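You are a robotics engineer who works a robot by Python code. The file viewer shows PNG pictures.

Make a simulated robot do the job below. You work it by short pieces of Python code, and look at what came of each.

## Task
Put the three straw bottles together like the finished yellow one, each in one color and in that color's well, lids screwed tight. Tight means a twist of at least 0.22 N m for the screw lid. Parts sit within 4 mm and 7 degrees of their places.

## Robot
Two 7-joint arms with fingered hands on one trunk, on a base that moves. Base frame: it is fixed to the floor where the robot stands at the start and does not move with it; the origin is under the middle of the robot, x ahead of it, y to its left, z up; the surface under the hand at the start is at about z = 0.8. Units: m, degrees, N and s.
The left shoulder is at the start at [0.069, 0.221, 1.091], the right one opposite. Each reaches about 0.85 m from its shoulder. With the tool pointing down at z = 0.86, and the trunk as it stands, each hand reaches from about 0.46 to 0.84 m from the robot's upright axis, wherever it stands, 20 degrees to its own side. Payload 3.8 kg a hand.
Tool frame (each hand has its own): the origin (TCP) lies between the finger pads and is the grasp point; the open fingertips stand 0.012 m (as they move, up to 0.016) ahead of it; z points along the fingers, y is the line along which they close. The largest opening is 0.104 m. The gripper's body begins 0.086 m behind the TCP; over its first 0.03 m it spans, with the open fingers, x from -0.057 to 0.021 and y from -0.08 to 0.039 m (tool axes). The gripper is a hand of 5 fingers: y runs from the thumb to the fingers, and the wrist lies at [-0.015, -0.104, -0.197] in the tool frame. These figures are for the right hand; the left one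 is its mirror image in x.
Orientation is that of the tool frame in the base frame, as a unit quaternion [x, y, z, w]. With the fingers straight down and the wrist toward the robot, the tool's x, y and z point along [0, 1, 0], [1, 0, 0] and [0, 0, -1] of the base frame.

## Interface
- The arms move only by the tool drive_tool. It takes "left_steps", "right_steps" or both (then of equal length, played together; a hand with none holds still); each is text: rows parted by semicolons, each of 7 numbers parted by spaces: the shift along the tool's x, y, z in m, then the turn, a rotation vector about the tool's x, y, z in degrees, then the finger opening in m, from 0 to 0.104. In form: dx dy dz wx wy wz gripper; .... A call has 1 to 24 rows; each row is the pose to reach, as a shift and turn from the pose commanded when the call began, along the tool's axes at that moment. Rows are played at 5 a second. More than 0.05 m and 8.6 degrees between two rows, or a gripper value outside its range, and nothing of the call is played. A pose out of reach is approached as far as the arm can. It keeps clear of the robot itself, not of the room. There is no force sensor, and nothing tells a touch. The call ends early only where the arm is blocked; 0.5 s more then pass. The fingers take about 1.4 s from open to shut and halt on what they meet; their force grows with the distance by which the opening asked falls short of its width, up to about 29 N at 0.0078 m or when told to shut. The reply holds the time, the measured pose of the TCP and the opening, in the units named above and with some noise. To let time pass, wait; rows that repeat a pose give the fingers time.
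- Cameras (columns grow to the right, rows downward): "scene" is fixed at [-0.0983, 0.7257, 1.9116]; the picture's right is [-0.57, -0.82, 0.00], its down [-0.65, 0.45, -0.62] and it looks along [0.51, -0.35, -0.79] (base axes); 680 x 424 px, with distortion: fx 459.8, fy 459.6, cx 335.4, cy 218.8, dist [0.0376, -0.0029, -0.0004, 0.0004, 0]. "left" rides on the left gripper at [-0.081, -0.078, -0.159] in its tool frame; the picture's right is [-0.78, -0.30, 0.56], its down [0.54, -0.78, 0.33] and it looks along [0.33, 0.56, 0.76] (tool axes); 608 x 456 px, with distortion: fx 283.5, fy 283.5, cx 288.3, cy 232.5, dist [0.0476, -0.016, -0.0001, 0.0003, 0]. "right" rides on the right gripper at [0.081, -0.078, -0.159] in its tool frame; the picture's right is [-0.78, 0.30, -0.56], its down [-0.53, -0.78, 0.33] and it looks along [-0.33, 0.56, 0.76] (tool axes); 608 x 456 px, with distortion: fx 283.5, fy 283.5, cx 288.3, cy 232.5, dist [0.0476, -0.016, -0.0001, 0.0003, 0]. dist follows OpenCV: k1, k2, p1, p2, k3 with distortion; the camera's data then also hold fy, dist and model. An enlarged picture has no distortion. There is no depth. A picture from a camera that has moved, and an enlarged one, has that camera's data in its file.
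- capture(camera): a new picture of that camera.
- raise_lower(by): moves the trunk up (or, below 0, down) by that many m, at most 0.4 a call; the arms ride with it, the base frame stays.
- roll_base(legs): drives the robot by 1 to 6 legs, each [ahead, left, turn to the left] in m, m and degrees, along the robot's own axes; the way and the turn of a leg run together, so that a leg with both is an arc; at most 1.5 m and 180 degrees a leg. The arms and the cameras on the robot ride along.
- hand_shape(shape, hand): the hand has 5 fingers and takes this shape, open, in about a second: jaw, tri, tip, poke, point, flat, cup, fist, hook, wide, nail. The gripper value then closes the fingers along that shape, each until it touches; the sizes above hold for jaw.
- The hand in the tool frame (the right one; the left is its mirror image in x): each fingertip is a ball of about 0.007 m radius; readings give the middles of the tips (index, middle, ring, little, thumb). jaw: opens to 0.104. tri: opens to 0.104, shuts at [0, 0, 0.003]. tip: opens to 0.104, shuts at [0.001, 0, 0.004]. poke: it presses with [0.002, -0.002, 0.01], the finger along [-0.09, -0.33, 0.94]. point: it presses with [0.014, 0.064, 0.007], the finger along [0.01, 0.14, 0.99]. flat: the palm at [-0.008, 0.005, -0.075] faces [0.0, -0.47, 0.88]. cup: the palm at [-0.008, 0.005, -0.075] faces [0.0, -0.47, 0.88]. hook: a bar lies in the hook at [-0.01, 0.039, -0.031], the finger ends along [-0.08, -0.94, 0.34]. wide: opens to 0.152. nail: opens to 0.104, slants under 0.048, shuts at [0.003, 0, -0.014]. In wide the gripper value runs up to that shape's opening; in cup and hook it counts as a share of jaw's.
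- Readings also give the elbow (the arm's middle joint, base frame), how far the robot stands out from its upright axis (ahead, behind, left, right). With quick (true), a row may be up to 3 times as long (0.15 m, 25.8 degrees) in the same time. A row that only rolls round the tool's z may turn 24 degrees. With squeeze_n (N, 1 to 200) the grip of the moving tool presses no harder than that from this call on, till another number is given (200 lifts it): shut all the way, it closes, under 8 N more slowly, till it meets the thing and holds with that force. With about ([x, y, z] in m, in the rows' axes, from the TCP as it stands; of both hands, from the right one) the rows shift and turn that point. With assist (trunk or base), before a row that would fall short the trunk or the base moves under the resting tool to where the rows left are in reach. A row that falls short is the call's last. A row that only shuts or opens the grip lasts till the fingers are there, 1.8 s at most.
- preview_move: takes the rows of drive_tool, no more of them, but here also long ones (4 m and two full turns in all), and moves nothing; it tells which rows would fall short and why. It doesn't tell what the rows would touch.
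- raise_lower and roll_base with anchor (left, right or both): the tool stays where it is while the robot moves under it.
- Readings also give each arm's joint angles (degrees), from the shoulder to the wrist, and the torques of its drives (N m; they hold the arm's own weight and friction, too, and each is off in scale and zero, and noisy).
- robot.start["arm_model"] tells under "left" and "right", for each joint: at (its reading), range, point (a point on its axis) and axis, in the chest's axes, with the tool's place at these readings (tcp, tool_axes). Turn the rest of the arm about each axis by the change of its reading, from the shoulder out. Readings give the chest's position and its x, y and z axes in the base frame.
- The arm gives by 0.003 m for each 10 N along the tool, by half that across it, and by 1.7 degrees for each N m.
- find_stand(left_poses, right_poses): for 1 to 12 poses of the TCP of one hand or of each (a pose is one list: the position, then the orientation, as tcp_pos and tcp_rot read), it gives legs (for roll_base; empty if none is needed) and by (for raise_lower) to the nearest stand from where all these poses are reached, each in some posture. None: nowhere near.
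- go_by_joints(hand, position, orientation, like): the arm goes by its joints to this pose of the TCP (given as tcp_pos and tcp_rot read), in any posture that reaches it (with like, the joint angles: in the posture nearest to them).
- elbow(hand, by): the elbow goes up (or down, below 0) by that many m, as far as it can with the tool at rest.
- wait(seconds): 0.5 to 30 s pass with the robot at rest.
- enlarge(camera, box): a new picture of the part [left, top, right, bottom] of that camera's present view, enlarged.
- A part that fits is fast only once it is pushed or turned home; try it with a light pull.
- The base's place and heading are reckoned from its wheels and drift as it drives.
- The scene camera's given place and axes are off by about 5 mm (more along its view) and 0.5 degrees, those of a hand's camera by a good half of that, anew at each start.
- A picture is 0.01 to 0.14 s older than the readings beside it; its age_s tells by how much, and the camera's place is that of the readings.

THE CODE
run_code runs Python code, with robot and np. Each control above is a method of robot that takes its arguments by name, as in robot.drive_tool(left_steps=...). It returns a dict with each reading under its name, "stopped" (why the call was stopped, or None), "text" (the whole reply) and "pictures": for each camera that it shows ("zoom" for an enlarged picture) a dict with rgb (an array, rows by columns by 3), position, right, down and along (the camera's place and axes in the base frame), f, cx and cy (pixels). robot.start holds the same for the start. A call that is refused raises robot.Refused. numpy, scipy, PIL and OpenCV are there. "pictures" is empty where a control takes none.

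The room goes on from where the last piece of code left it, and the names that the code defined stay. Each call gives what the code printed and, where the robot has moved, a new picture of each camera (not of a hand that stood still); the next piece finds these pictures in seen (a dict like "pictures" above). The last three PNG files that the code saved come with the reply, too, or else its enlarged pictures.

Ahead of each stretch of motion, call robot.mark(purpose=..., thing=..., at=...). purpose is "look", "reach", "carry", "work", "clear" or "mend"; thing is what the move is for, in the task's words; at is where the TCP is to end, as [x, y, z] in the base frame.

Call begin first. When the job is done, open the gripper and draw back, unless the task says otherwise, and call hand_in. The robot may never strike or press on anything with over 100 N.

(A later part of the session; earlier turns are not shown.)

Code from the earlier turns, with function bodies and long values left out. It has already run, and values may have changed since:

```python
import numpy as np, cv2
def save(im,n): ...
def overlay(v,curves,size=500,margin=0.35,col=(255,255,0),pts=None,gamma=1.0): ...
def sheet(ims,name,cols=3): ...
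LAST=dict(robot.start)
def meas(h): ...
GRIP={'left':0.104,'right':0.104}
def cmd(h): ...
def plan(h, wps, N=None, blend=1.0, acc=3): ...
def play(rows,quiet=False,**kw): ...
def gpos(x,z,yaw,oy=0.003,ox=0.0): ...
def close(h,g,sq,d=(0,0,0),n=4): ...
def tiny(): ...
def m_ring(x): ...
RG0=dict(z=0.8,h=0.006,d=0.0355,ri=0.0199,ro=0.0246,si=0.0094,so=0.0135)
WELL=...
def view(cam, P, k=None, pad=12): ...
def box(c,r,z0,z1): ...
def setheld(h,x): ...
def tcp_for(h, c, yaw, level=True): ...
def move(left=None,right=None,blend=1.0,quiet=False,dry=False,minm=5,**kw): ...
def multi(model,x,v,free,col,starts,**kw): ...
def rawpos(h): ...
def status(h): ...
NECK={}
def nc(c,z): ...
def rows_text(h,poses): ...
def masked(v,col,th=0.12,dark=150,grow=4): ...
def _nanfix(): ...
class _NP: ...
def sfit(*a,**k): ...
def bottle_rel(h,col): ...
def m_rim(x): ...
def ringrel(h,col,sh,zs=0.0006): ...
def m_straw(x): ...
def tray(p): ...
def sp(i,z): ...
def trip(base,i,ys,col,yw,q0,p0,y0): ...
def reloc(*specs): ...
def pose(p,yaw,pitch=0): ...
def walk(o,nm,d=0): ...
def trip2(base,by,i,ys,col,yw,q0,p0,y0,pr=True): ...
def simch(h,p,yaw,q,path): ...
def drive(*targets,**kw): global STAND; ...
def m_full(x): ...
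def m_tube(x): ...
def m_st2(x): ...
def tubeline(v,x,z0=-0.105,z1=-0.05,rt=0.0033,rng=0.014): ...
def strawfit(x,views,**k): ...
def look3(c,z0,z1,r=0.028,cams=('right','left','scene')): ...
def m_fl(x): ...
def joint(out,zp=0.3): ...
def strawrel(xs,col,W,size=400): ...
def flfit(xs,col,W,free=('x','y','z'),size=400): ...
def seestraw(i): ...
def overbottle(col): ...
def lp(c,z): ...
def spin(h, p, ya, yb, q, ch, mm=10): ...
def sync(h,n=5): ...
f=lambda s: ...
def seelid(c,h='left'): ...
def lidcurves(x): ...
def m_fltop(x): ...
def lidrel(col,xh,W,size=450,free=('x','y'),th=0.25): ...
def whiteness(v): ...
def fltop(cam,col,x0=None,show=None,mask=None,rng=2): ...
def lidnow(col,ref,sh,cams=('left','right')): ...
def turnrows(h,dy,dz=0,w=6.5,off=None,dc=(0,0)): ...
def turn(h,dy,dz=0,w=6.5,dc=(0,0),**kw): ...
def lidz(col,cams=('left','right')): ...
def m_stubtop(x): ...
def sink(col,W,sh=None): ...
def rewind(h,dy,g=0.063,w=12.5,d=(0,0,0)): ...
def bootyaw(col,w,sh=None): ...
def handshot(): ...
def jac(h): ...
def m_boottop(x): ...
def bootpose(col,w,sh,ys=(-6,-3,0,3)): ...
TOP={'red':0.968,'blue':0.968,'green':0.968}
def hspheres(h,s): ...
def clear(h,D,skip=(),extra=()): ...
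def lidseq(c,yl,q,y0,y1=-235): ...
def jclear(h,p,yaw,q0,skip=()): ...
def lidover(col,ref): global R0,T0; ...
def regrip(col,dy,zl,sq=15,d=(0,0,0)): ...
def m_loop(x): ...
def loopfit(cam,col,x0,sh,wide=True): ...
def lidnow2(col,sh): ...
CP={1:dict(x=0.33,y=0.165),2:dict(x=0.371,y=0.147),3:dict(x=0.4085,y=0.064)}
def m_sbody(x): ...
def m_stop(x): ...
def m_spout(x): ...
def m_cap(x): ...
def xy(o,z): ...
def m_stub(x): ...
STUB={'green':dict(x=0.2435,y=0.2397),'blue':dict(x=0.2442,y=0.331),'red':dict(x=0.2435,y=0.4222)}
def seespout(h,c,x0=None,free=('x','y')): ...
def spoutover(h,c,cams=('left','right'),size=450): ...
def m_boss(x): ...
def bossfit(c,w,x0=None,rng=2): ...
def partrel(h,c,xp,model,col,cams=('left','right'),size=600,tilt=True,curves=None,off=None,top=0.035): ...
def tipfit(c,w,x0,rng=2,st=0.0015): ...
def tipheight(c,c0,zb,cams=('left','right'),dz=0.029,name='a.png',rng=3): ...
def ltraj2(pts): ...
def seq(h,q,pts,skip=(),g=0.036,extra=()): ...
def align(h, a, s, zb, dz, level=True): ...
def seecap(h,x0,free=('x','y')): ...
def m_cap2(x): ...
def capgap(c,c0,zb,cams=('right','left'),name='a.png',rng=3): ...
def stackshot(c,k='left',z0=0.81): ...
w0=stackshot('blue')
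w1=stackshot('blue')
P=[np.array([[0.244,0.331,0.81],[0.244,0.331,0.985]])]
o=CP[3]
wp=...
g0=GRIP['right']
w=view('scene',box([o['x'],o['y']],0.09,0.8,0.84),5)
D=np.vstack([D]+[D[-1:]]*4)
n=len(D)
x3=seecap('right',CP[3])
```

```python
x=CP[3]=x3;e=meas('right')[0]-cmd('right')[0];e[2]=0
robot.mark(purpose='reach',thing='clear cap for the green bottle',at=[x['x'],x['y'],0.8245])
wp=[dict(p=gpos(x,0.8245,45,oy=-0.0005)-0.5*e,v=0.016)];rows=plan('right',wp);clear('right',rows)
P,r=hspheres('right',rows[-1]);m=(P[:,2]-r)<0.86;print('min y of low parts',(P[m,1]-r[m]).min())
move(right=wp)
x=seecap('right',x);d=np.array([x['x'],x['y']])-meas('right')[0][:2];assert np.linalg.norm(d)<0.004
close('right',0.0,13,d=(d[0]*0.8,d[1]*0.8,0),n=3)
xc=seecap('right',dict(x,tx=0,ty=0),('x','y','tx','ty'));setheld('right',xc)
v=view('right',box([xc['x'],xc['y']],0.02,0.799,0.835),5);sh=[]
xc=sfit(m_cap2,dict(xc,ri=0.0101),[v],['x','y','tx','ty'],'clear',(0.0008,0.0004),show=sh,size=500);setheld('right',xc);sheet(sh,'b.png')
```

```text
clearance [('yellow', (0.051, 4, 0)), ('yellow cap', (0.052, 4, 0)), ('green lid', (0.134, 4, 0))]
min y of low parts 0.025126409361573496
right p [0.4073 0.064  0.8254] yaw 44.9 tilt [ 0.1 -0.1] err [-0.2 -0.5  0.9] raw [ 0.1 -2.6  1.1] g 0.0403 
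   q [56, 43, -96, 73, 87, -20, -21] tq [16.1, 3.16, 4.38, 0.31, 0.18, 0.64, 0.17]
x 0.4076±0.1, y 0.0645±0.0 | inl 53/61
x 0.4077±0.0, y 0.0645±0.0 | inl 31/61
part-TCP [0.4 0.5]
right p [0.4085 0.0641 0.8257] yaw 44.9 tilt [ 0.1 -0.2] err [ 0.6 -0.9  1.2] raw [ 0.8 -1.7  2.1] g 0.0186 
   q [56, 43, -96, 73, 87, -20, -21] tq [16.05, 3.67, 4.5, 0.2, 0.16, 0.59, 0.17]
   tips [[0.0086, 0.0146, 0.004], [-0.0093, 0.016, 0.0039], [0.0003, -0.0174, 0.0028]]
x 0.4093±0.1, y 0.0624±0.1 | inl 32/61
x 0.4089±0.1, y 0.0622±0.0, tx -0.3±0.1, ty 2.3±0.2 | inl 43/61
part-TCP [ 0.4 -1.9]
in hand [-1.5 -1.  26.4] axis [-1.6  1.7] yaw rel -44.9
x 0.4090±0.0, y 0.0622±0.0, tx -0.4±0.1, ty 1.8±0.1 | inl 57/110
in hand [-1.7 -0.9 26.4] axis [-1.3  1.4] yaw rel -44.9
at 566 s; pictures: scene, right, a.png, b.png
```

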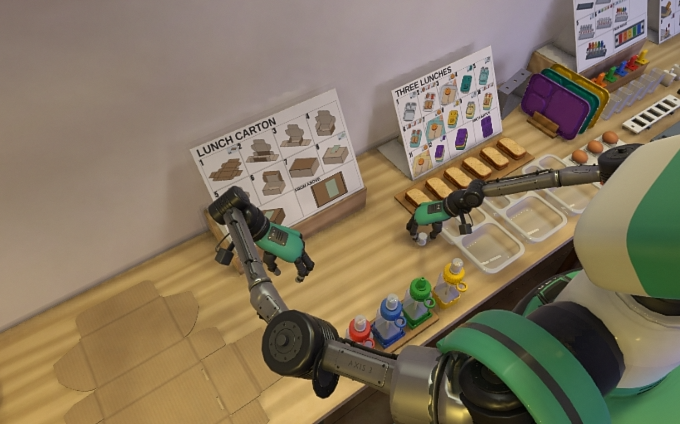

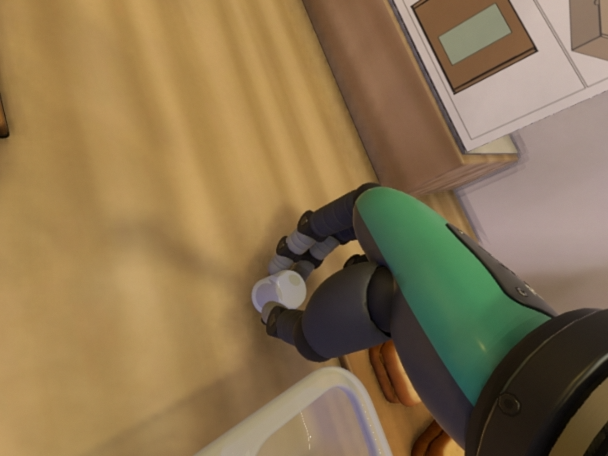

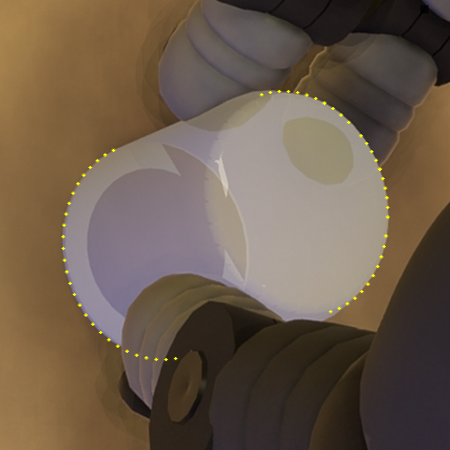

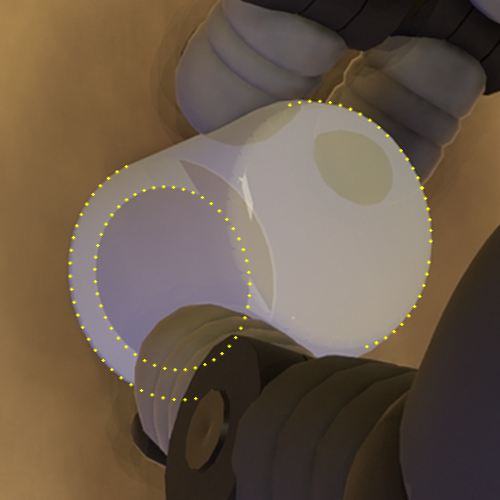

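```python
robot.mark(purpose='carry',thing='clear cap to the green bottle',at=[0.246,0.239,0.98])
t=tcp_for('right',xy(STUB['green'],0.989),100,level=True);print(t)
wp=[dict(d=[0.0,0.003,0.06],v=0.022),dict(p=[0.375,0.12,0.99],yaw=66),dict(t,p=[0.295,0.205,1.032],yaw=92),dict(t,p=t['p']+[0.011,-0.007,0.009]),dict(t,v=0.015)]
rows=move(right=wp,blend=1.2,dry=True);clear('right',rows['right'],('green top',))
print(rows['right'][:,:4].round(3))
```

```text
{'p': array([0.2437, 0.239 , 1.0154]), 'yaw': 100.01613869179587, 'tilt': (np.float64(-1.4493984396956472), np.float64(-1.2757070500903929))}
right {'q': [71.9, 44.1, -93.3, 113.3, 94.6, -48.1, -40.9], 'margin': 31, 'j': 4, 'err': 0.0, 'elbow': [0.14, -0.16, 1.27], 'ezmin': 1.22, 'j4': 74, 'step': 6, 'n': 14}
ok True
   clearance [('green lid', (0.05, 13, 10)), ('yellow cap', (0.053, 0, 0)), ('yellow', (0.054, 0, 0))]
[[  0.408   0.065   0.829  45.   ]
 [  0.408   0.066   0.842  45.   ]
 [  0.408   0.067   0.863  45.072]
 [  0.405   0.073   0.888  47.102]
 [  0.397   0.085   0.919  51.937]
 [  0.386   0.102   0.954  58.868]
 [  0.371   0.122   0.982  66.07 ]
 [  0.352   0.145   1.002  73.488]
 [  0.329   0.169   1.014  81.064]
 [  0.304   0.194   1.024  88.529]
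 [  0.277   0.216   1.026  95.138]
 [  0.255   0.231   1.022  98.944]
 [  0.246   0.238   1.017 100.016]
 [  0.244   0.239   1.015 100.016]]
at 566 s; pictures: scene
```

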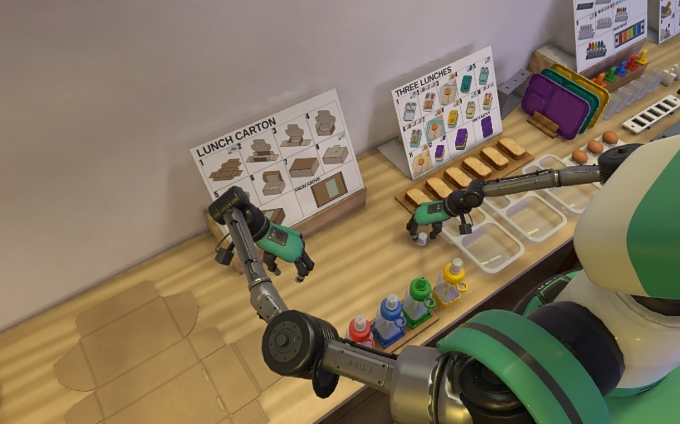

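```python
move(right=wp,blend=1.2)
s,zb,A=partrel('right','green',xc,m_cap2,'clear',cams=('right','left'))
```

```text
right p [0.2443 0.2409 1.0159] yaw 100.1 tilt [-1.3 -1.4] err [0.6 1.9 0.5] raw [-0.2  1.8  1. ] g 0.0167 
   q [72, 44, -94, 114, 94, -48, -40] tq [14.63, 1.61, 5.66, 0.94, 0.54, 0.49, 0.15]
right
x 0.2472±0.0, y 0.2413±0.0, tx -1.0±0.1, ty -0.7±0.1 | inl 57/110
x 0.2464±0.0, y 0.2397±0.0 | inl 42/110
    [ 0.26 -1.74] [0.4  0.53]
left
x 0.2450±0.0, y 0.2437±0.1, tx 0.8±0.2, ty -1.0±0.2 | inl 59/110
x 0.2428±0.0, y 0.2389±0.1 | inl 66/110
    [-1.14 -4.87] [-0.82 -1.85]
joint: shift mm [-0.17 -2.46] held higher by -1.27
bottom z 0.9882
at 570 s; pictures: scene, right, a.png
```

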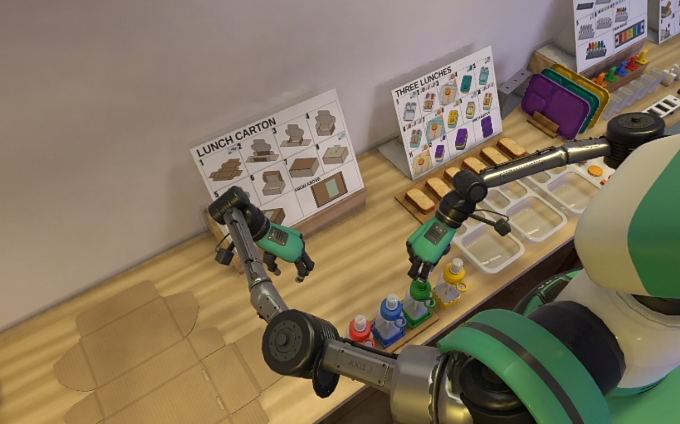

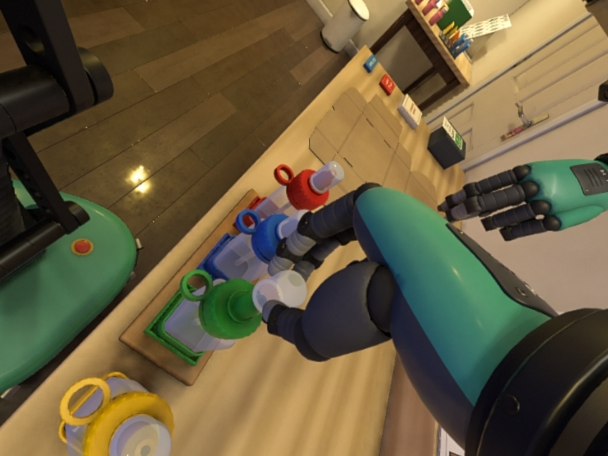

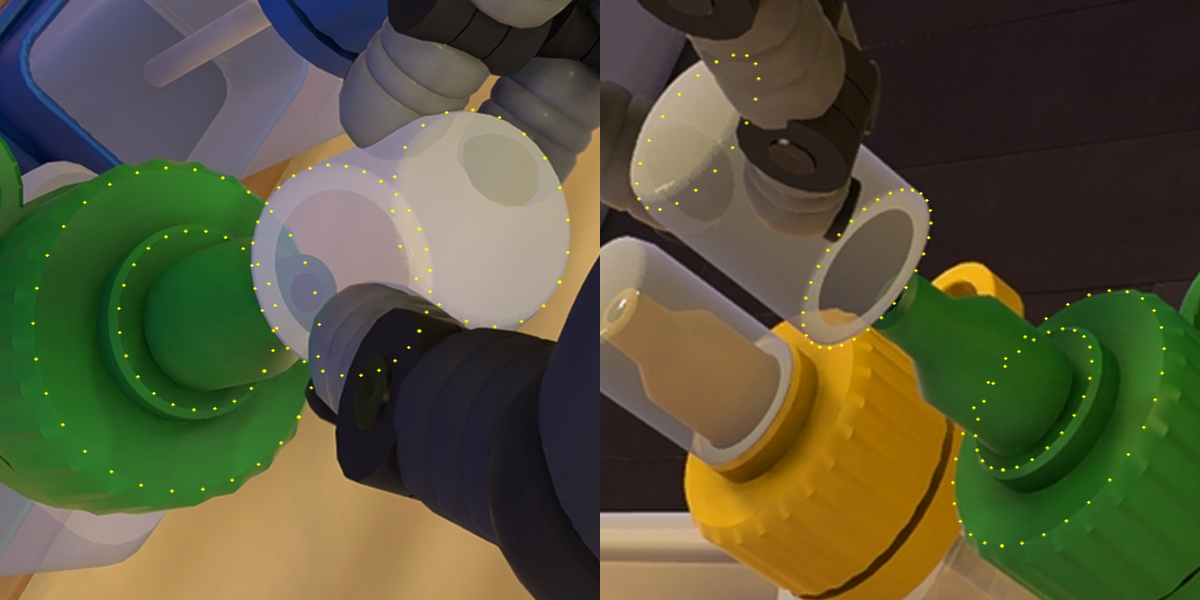

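```python
t=align('right',dict(A[0][0],tx=0.0,ty=-0.7),s,zb,-0.008);print(t)
robot.mark(purpose='work',thing='push the clear cap on the green spout',at=[0.245,0.239,0.979])
move(right=[dict(t,v=0.005,w=1.2),dict(d=[0,0,-0.012],v=0.006),dict(d=[0,0,-0.0215],v=0.0035)])
print(LAST['right_fingertips'])
g=capgap('green',[0.2445,0.2392],0.9533)
```

```text
in hand [-2.9 -0.2 27.7] axis [-0.7  1.5] yaw rel -44.9
{'p': array([0.2438, 0.2366, 1.0074]), 'yaw': np.float64(100.02497469324443), 'tilt': (np.float64(-1.4648610435008735), np.float64(-0.6911210625901736))}
right p [0.2431 0.2371 0.9799] yaw 100.0 tilt [-1.6 -0.9] err [-0.7  0.5  6. ] raw [-0.8  2.3  5.5] g 0.0164 
   q [68, 43, -95, 110, 93, -46, -44] tq [10.72, 2.35, 2.08, 0.31, -0.24, -0.1, 0.07]
[[0.0081, 0.0118, 0.0027], [-0.0087, 0.0156, 0.0032], [-0.0255, -0.0035, -0.0657], [-0.0367, -0.0058, -0.0701], [-0.0023, -0.0157, 0.0027]]
x 0.2455±0.0, y 0.2385±0.0 | inl 33/81
x 0.2436±0.0, y 0.2359±0.0 | inl 28/50
right [1.96 2.61] [0.38 0.52]
x 0.2428±0.0, y 0.2370±0.1 | inl 45/81
x 0.2438±0.1, y 0.2366±0.1 | inl 50/50
left [-1.09  0.33] [-0.7  -1.59]
joint: shift mm [0.66 2.24] held higher by -1.44
green gap under cap -1.4 mm
at 572 s; pictures: scene, right, a.png
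```

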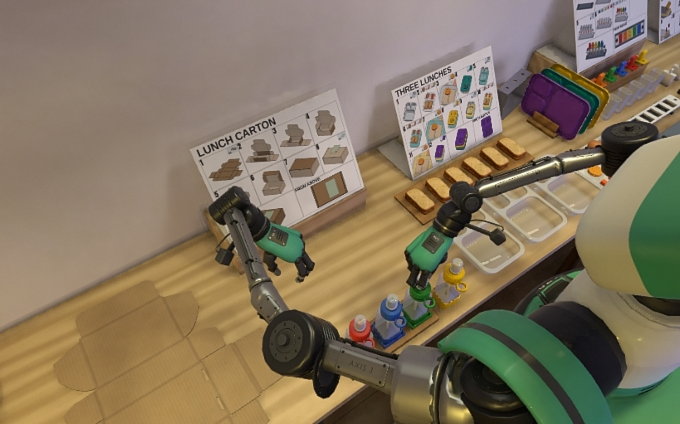

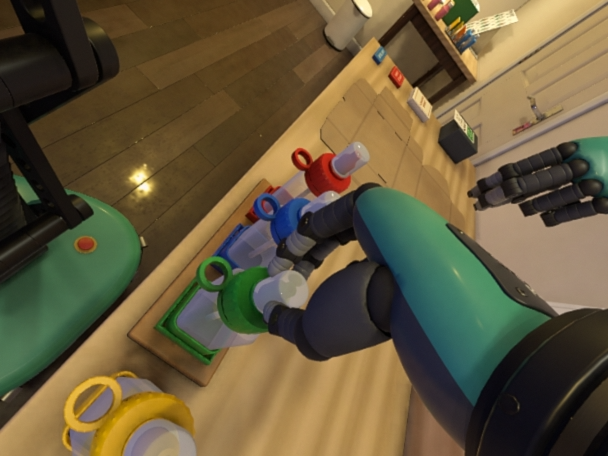

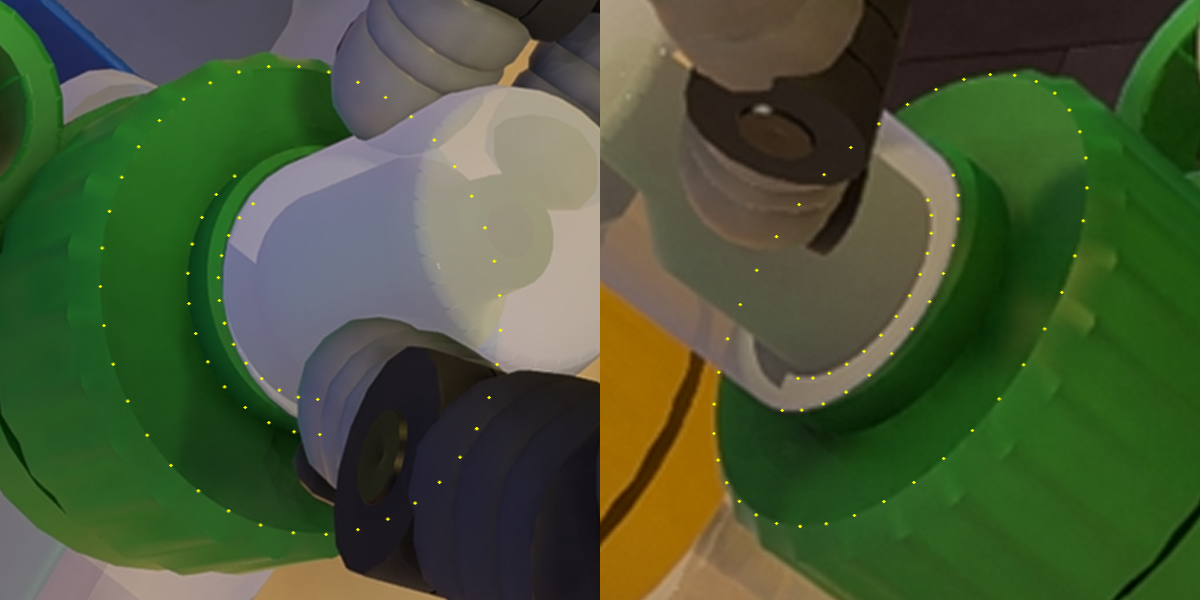

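```python
robot.mark(purpose='work',thing='light pull on the green cap',at=[0.244,0.238,0.984])
w0=stackshot('green')
move(right=[dict(d=[0.0003,0.0008,0.0095],v=0.004)])
w1=stackshot('green')
g=capgap('green',[0.2455,0.2385],0.956,rng=2)
P=[np.array([[0.244,0.24,0.81],[0.244,0.24,0.985]])]
sheet([overlay(w,P,750,0.45) for w in(w0,w1)],'b.png')
```

```text
right p [0.2452 0.2374 0.9828] yaw 99.9 tilt [-1.6 -0.8] err [ 1.2  0.  -0.6] raw [-0.7 -0.8 -0.5] g 0.0164 
   q [68, 43, -94, 110, 93, -46, -44] tq [15.87, 1.07, 5.8, 1.47, 0.61, 0.39, 0.09]
x 0.2476±0.0, y 0.2383±0.0 | inl 30/81
x 0.2485±0.0, y 0.2383±0.0 | inl 40/50
right [-0.89 -0.01] [0.4  0.53]
x 0.2447±0.1, y 0.2393±0.1 | inl 40/81
x 0.2452±0.1, y 0.2385±0.1 | inl 48/50
left [-0.53  0.72] [-0.71 -1.61]
joint: shift mm [-0.76  0.17] held higher by 0.34
green gap under cap 0.3 mm
at 574 s; pictures: scene, right, a.png, b.png
```

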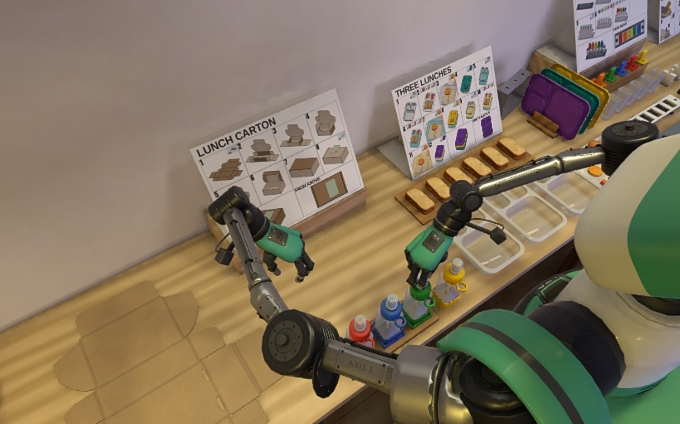

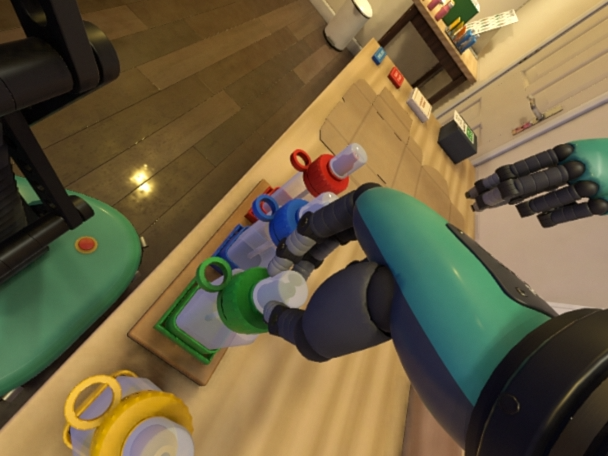

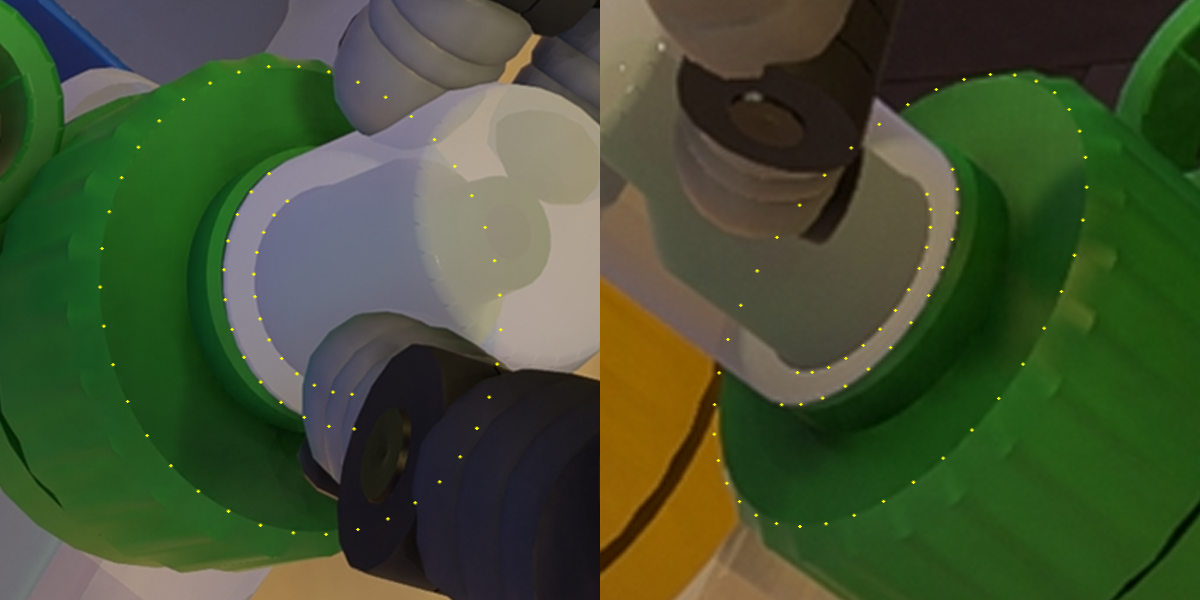

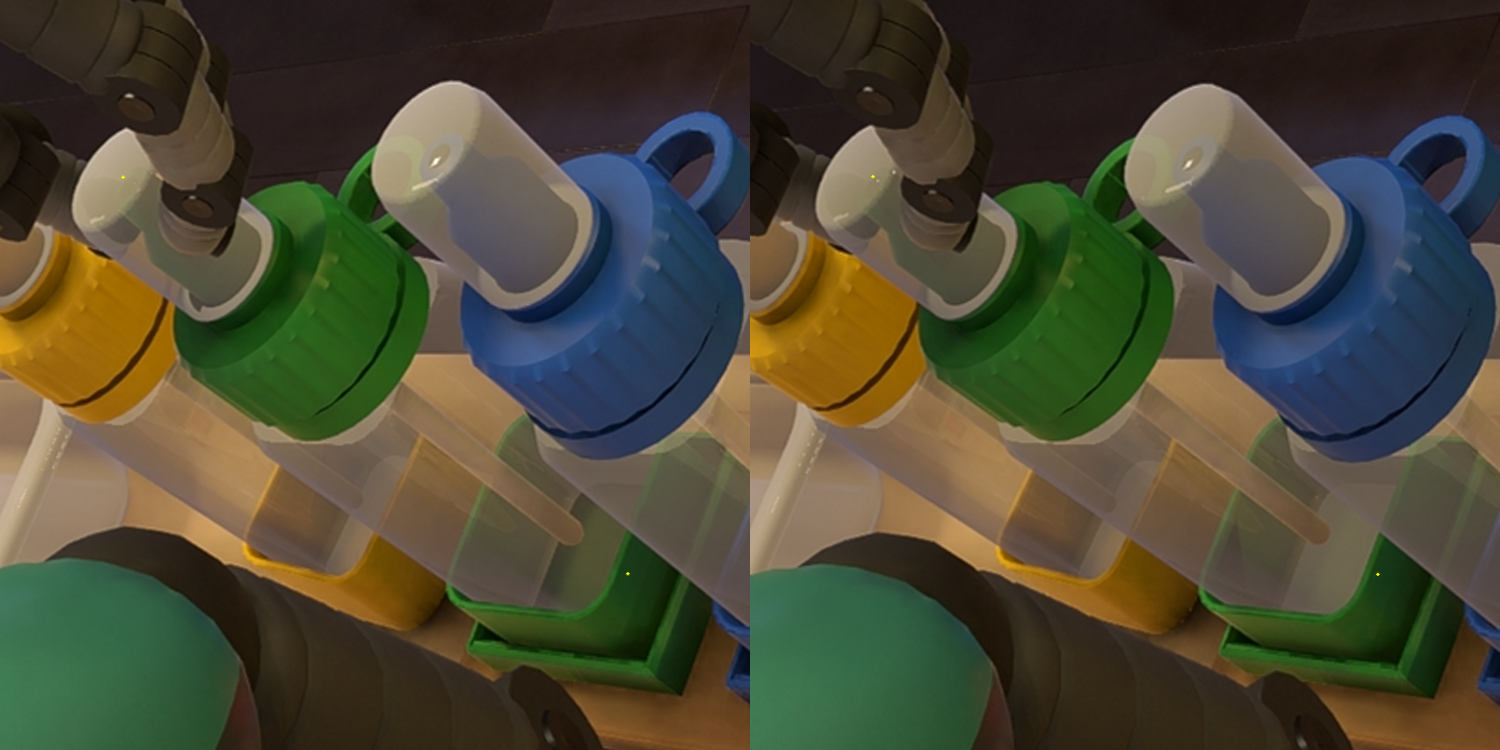

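```python
TOP['green']=0.987
robot.mark(purpose='clear',thing='green bottle cap',at=[0.36,0.18,1.07])
D=plan('right',[dict(d=[0,0.0003,-0.0045],v=0.003)],N=3);D=np.vstack([D]+[D[-1:]]*4);n=len(D);D[:,6]=[0]*(n-4)+[0.014,0.028,0.042,0.042]
play({'right':D})
wp=[dict(d=[0.002,0,0.055],v=0.02),dict(p=[0.35,0.19,1.07],yaw=103,tilt=(0,0),g=0.07)]
rows=move(right=wp,dry=True);clear('right',rows['right'][2:])
move(right=wp)
P=box([0.244,0.135],0.04,0.8,0.99)+box([0.244,0.421],0.05,0.8,0.99)
save(view('scene',P,6),'a.png');save(view('right',P,3),'b.png');save(view('left',P,3),'c.png')
```

```text
right p [0.2448 0.2386 0.9805] yaw 100.0 tilt [-1.4 -0.8] err [0.8 0.9 1.6] raw [0.2 0.3 0.8] g 0.0422 
   q [68, 43, -94, 110, 93, -46, -44] tq [15.02, 1.48, 5.23, 1.59, 0.5, 0.42, 0.14]
right {'q': [76.4, 39.6, -84.9, 91.3, 110.9, -65.5, -60.4], 'margin': 31, 'j': 4, 'err': 0.0, 'elbow': [0.16, -0.14, 1.29], 'ezmin': 1.26, 'j4': 91, 'step': 8, 'n': 8}
ok True
   clearance [('green top', (0.019, 0, 10)), ('blue top', (0.047, 0, 11)), ('green lid', (0.051, 0, 8))]
right p [0.3497 0.191  1.0714] yaw 102.9 tilt [-0.3  0.2] err [-0.3  1.   1.4] raw [-0.4  0.1  0.5] g 0.0673 
   q [77, 40, -85, 91, 111, -66, -60] tq [18.07, 0.71, 6.26, 0.67, 0.63, 0.31, 0.22]
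at 579 s; pictures: scene, right, a.png, b.png, c.png
```

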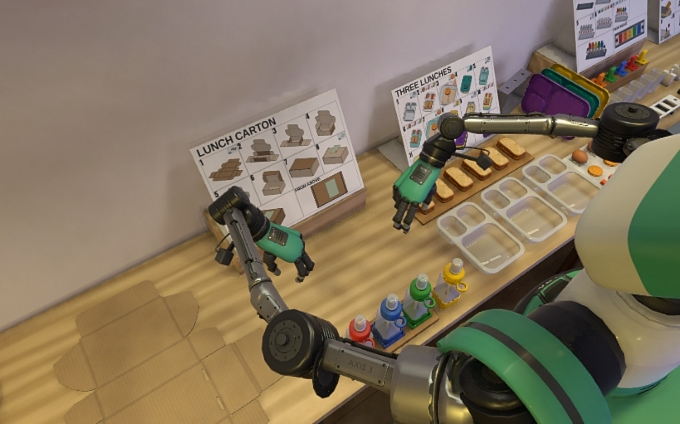

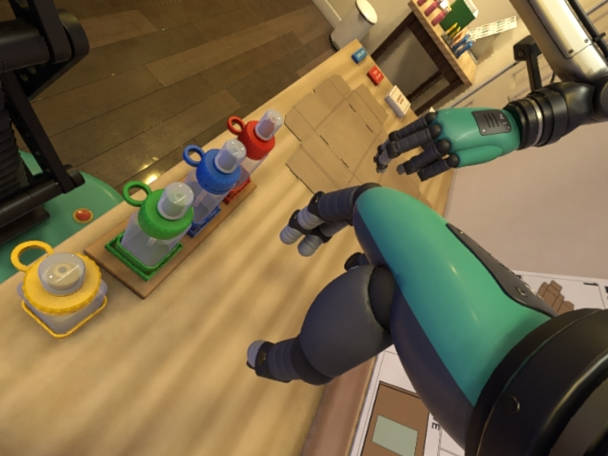

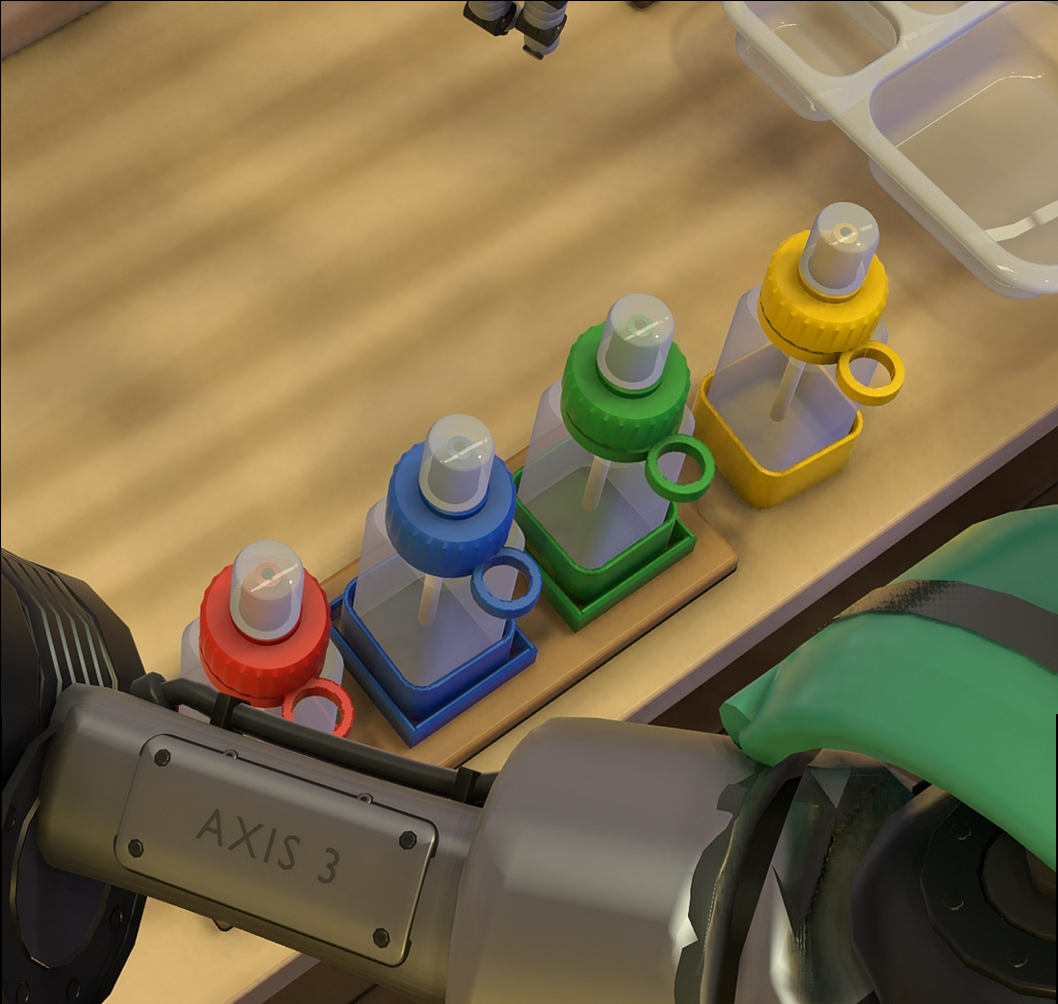

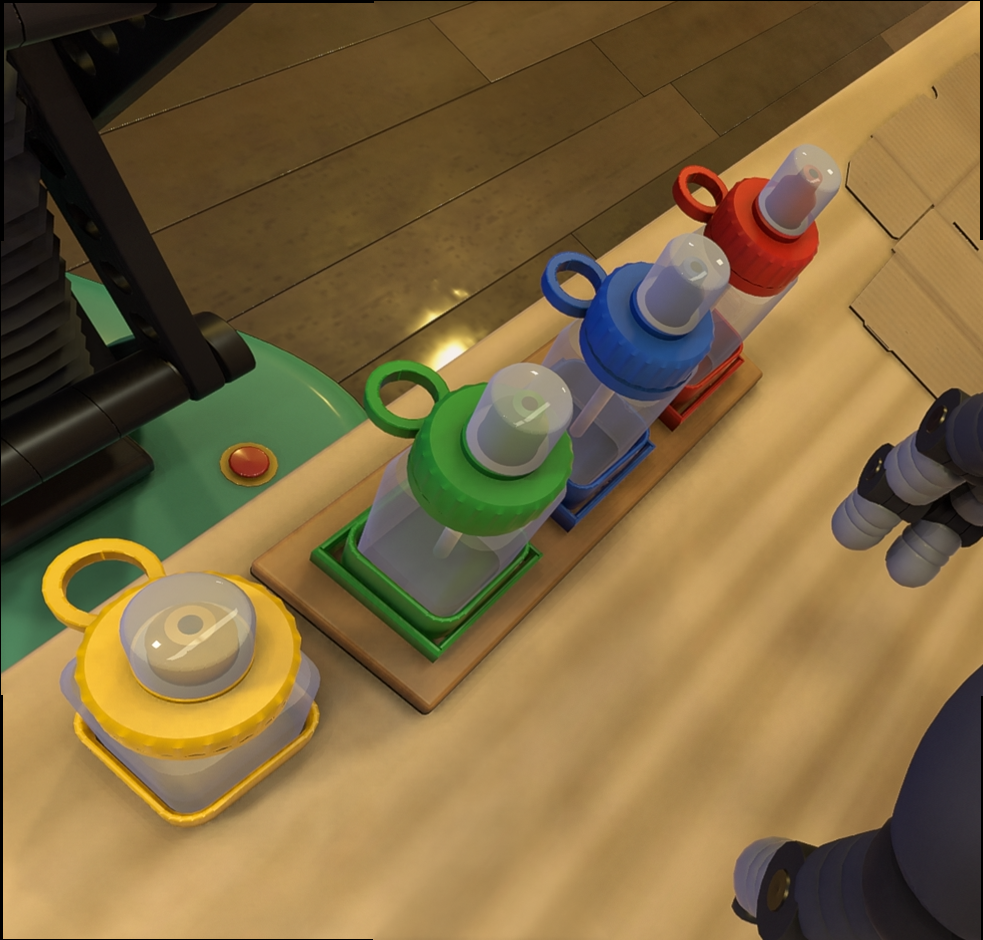

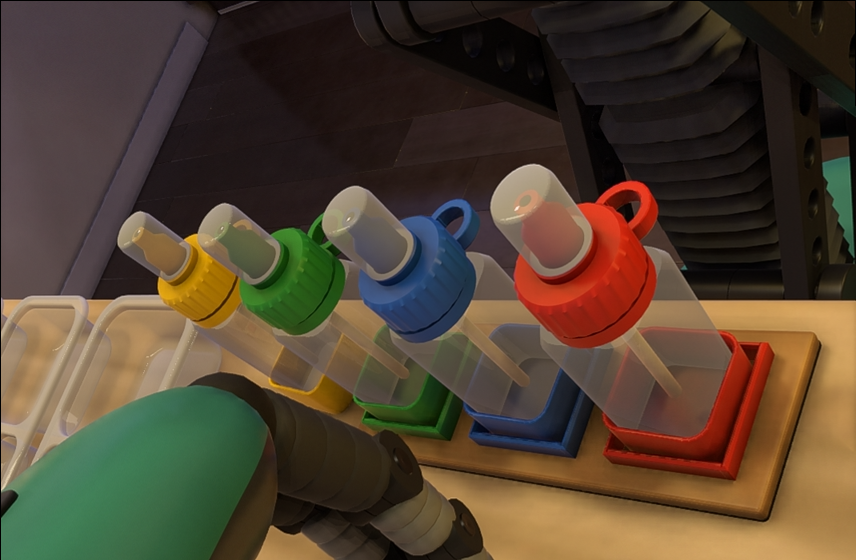

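```python
print(RG0)
for c in ('green','blue','red'):
    try: capgap(c,[NECK[c]['x'],NECK[c]['y']],0.9533,cams=('right','left'),name=c+'.png')
    except Exception as e: print(c,e)
```

```text
{'z': 0.7993, 'h': 0.0077, 'd': 0.035, 'ri': 0.0197, 'ro': 0.0244, 'si': 0.0094, 'so': 0.0135}
x 0.2446±0.0, y 0.2392±0.0 | inl 39/81
x 0.2453±0.0, y 0.2393±0.0 | inl 45/50
right [-0.75 -0.07] [-0.16  0.52]
x 0.2436±0.1, y 0.2381±0.1 | inl 44/81
x 0.2440±0.1, y 0.2371±0.1 | inl 50/50
left [-0.43  0.94] [-0.7 -1.6]
joint: shift mm [-0.8   0.17] held higher by 0.49
green gap under cap 0.5 mm
x 0.2436±0.0, y 0.3306±0.0 | inl 35/81
x 0.2444±0.0, y 0.3311±0.0 | inl 50/50
right [-0.83 -0.43] [-0.16  0.85]
x 0.2427±0.0, y 0.3297±0.1 | inl 39/81
x 0.2433±0.0, y 0.3294±0.0 | inl 50/50
left [-0.54  0.24] [-0.71 -1.21]
joint: shift mm [-0.83 -0.16] held higher by 0.34
blue gap under cap 0.3 mm
x 0.2441±0.0, y 0.4213±0.1 | inl 47/81
x 0.2441±0.0, y 0.4224±0.0 | inl 50/50
right [-0.02 -1.09] [-0.16  1.18]
x 0.2432±0.0, y 0.4207±0.0 | inl 45/81
x 0.2431±0.0, y 0.4209±0.0 | inl 43/50
left [ 0.1  -0.21] [-0.71 -0.82]
joint: shift mm [-0.14 -0.58] held higher by 0.43
red gap under cap 0.4 mm
at 579 s; pictures: green.png, blue.png, red.png
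```

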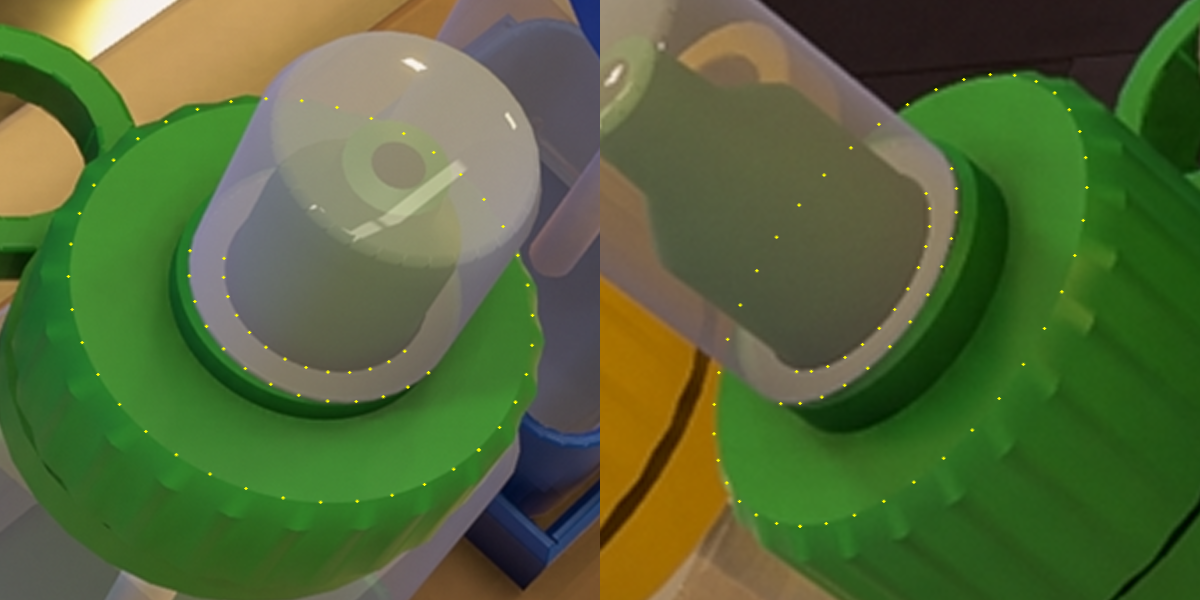

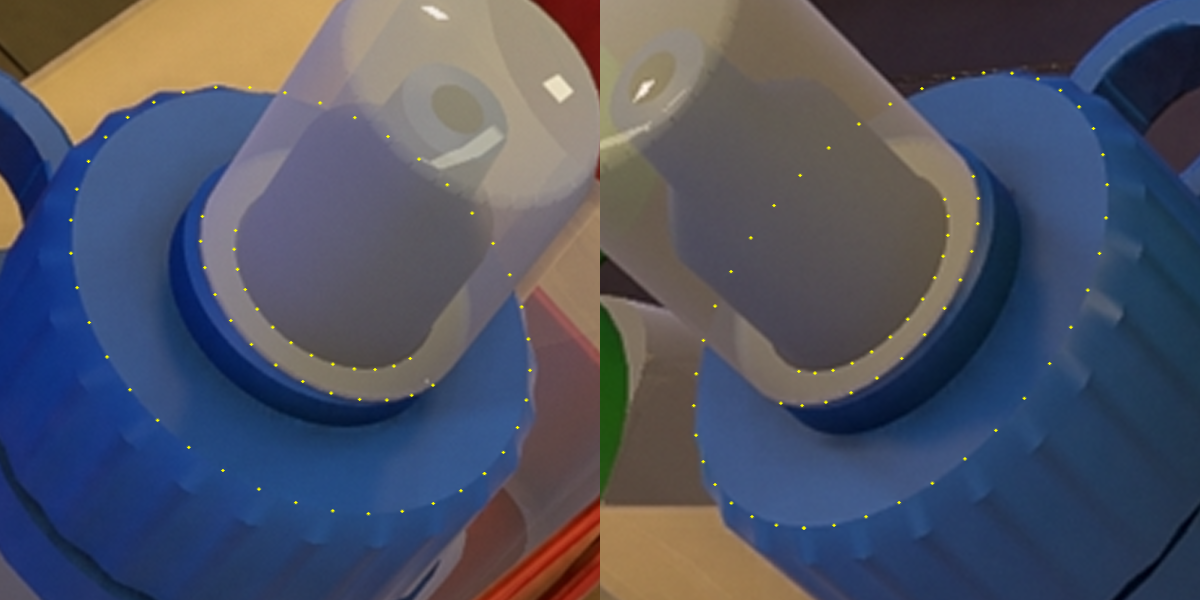

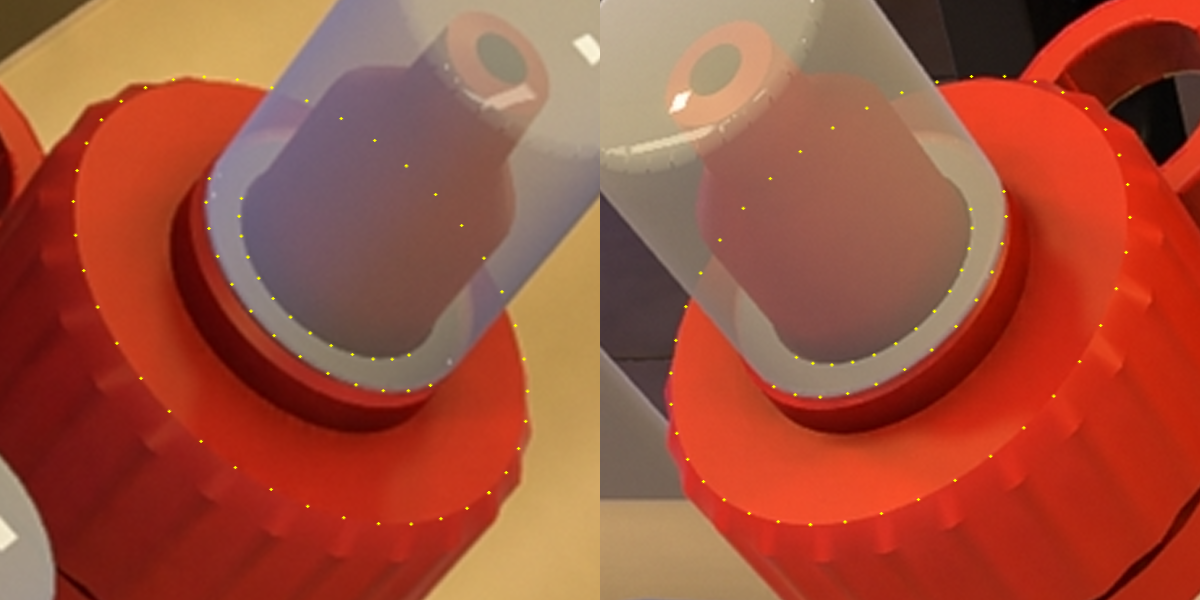

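```python
sh=[]
C={c:(NECK[c]['x'],NECK[c]['y'],0.9190) for c in NECK};C['yellow']=(0.2345,0.135,0.9076)
for c,(x,y,z) in C.items():
    for cam in ('right','scene'):
        if cam=='scene' and c=='red': continue
        w=view(cam,box([x-0.01,y],0.042,z,z+0.01),6 if cam=='scene' else 4)
        r=multi(m_ring,dict(RG0,x=x,y=y,z=z,yaw=180),w,['x','y','yaw'],c,[dict(yaw=a) for a in(-8,-4,0,4,8)],win=(0.002,0.001,0.0005))
        r=sfit(m_ring,r,[w],['x','y','yaw'],c,(0.0005,),show=sh,size=400)
        print('==',c,cam,round(r['x'],4),round(r['y'],4),round(r['yaw'],1))
sheet(sh,'a.png',cols=4)
sh=[]
for c in NECK:
    w=view('left',box([WELL[c]['x'],WELL[c]['y']],0.04,0.81,0.845),5)
    b,e=bootpose(c,w,sh);print('==',c,'boot-well mm',round((b['x']-e['x'])*1e3,1),round((b['y']-e['y'])*1e3,1),'yaw',round(b['yaw']-e['yaw'],1))
sheet(sh,'b.png',cols=2)
```

```text
x 0.2432±0.0, y 0.2391±0.0, yaw 179.2±0.1 | inl 61/132
== green right 0.2432 0.2391 179.2
x 0.2442±0.1, y 0.2392±0.1, yaw 179.5±0.2 | inl 62/132
== green scene 0.2442 0.2392 179.5
x 0.2447±0.0, y 0.3291±0.1, yaw 180.6±0.1 | inl 60/132
== blue right 0.2447 0.3291 180.6
x 0.2457±0.1, y 0.3290±0.1, yaw 181.2±0.2 | inl 55/132
== blue scene 0.2457 0.329 181.2
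x 0.2439±0.1, y 0.4210±0.1, yaw 178.4±0.2 | inl 55/132
== red right 0.2439 0.421 178.4
x 0.2346±0.0, y 0.1357±0.0, yaw 174.4±0.1 | inl 57/132
== yellow right 0.2346 0.1357 174.4
x 0.2354±0.1, y 0.1359±0.1, yaw 174.0±0.2 | inl 59/132
== yellow scene 0.2354 0.1359 174.0
x 0.2440±0.1, y 0.2413±0.1, yaw 0.9±0.3 | inl 39/114
x 0.2431±0.1, y 0.2414±0.2, yaw -0.7±0.2 | inl 21/98
== green boot-well mm 1.0 -0.1 yaw 1.7
x 0.2429±0.1, y 0.3305±0.1, yaw -1.4±0.2 | inl 43/114
x 0.2435±0.0, y 0.3314±0.1, yaw -0.3±0.2 | inl 36/98
== blue boot-well mm -0.6 -1.0 yaw -1.1
x 0.2431±0.0, y 0.4209±0.0, yaw -2.2±0.2 | inl 52/114
x 0.2438±0.0, y 0.4215±0.0, yaw -0.3±0.1 | inl 38/98
== red boot-well mm -0.7 -0.6 yaw -2.0
at 579 s; pictures: a.png, b.png
```

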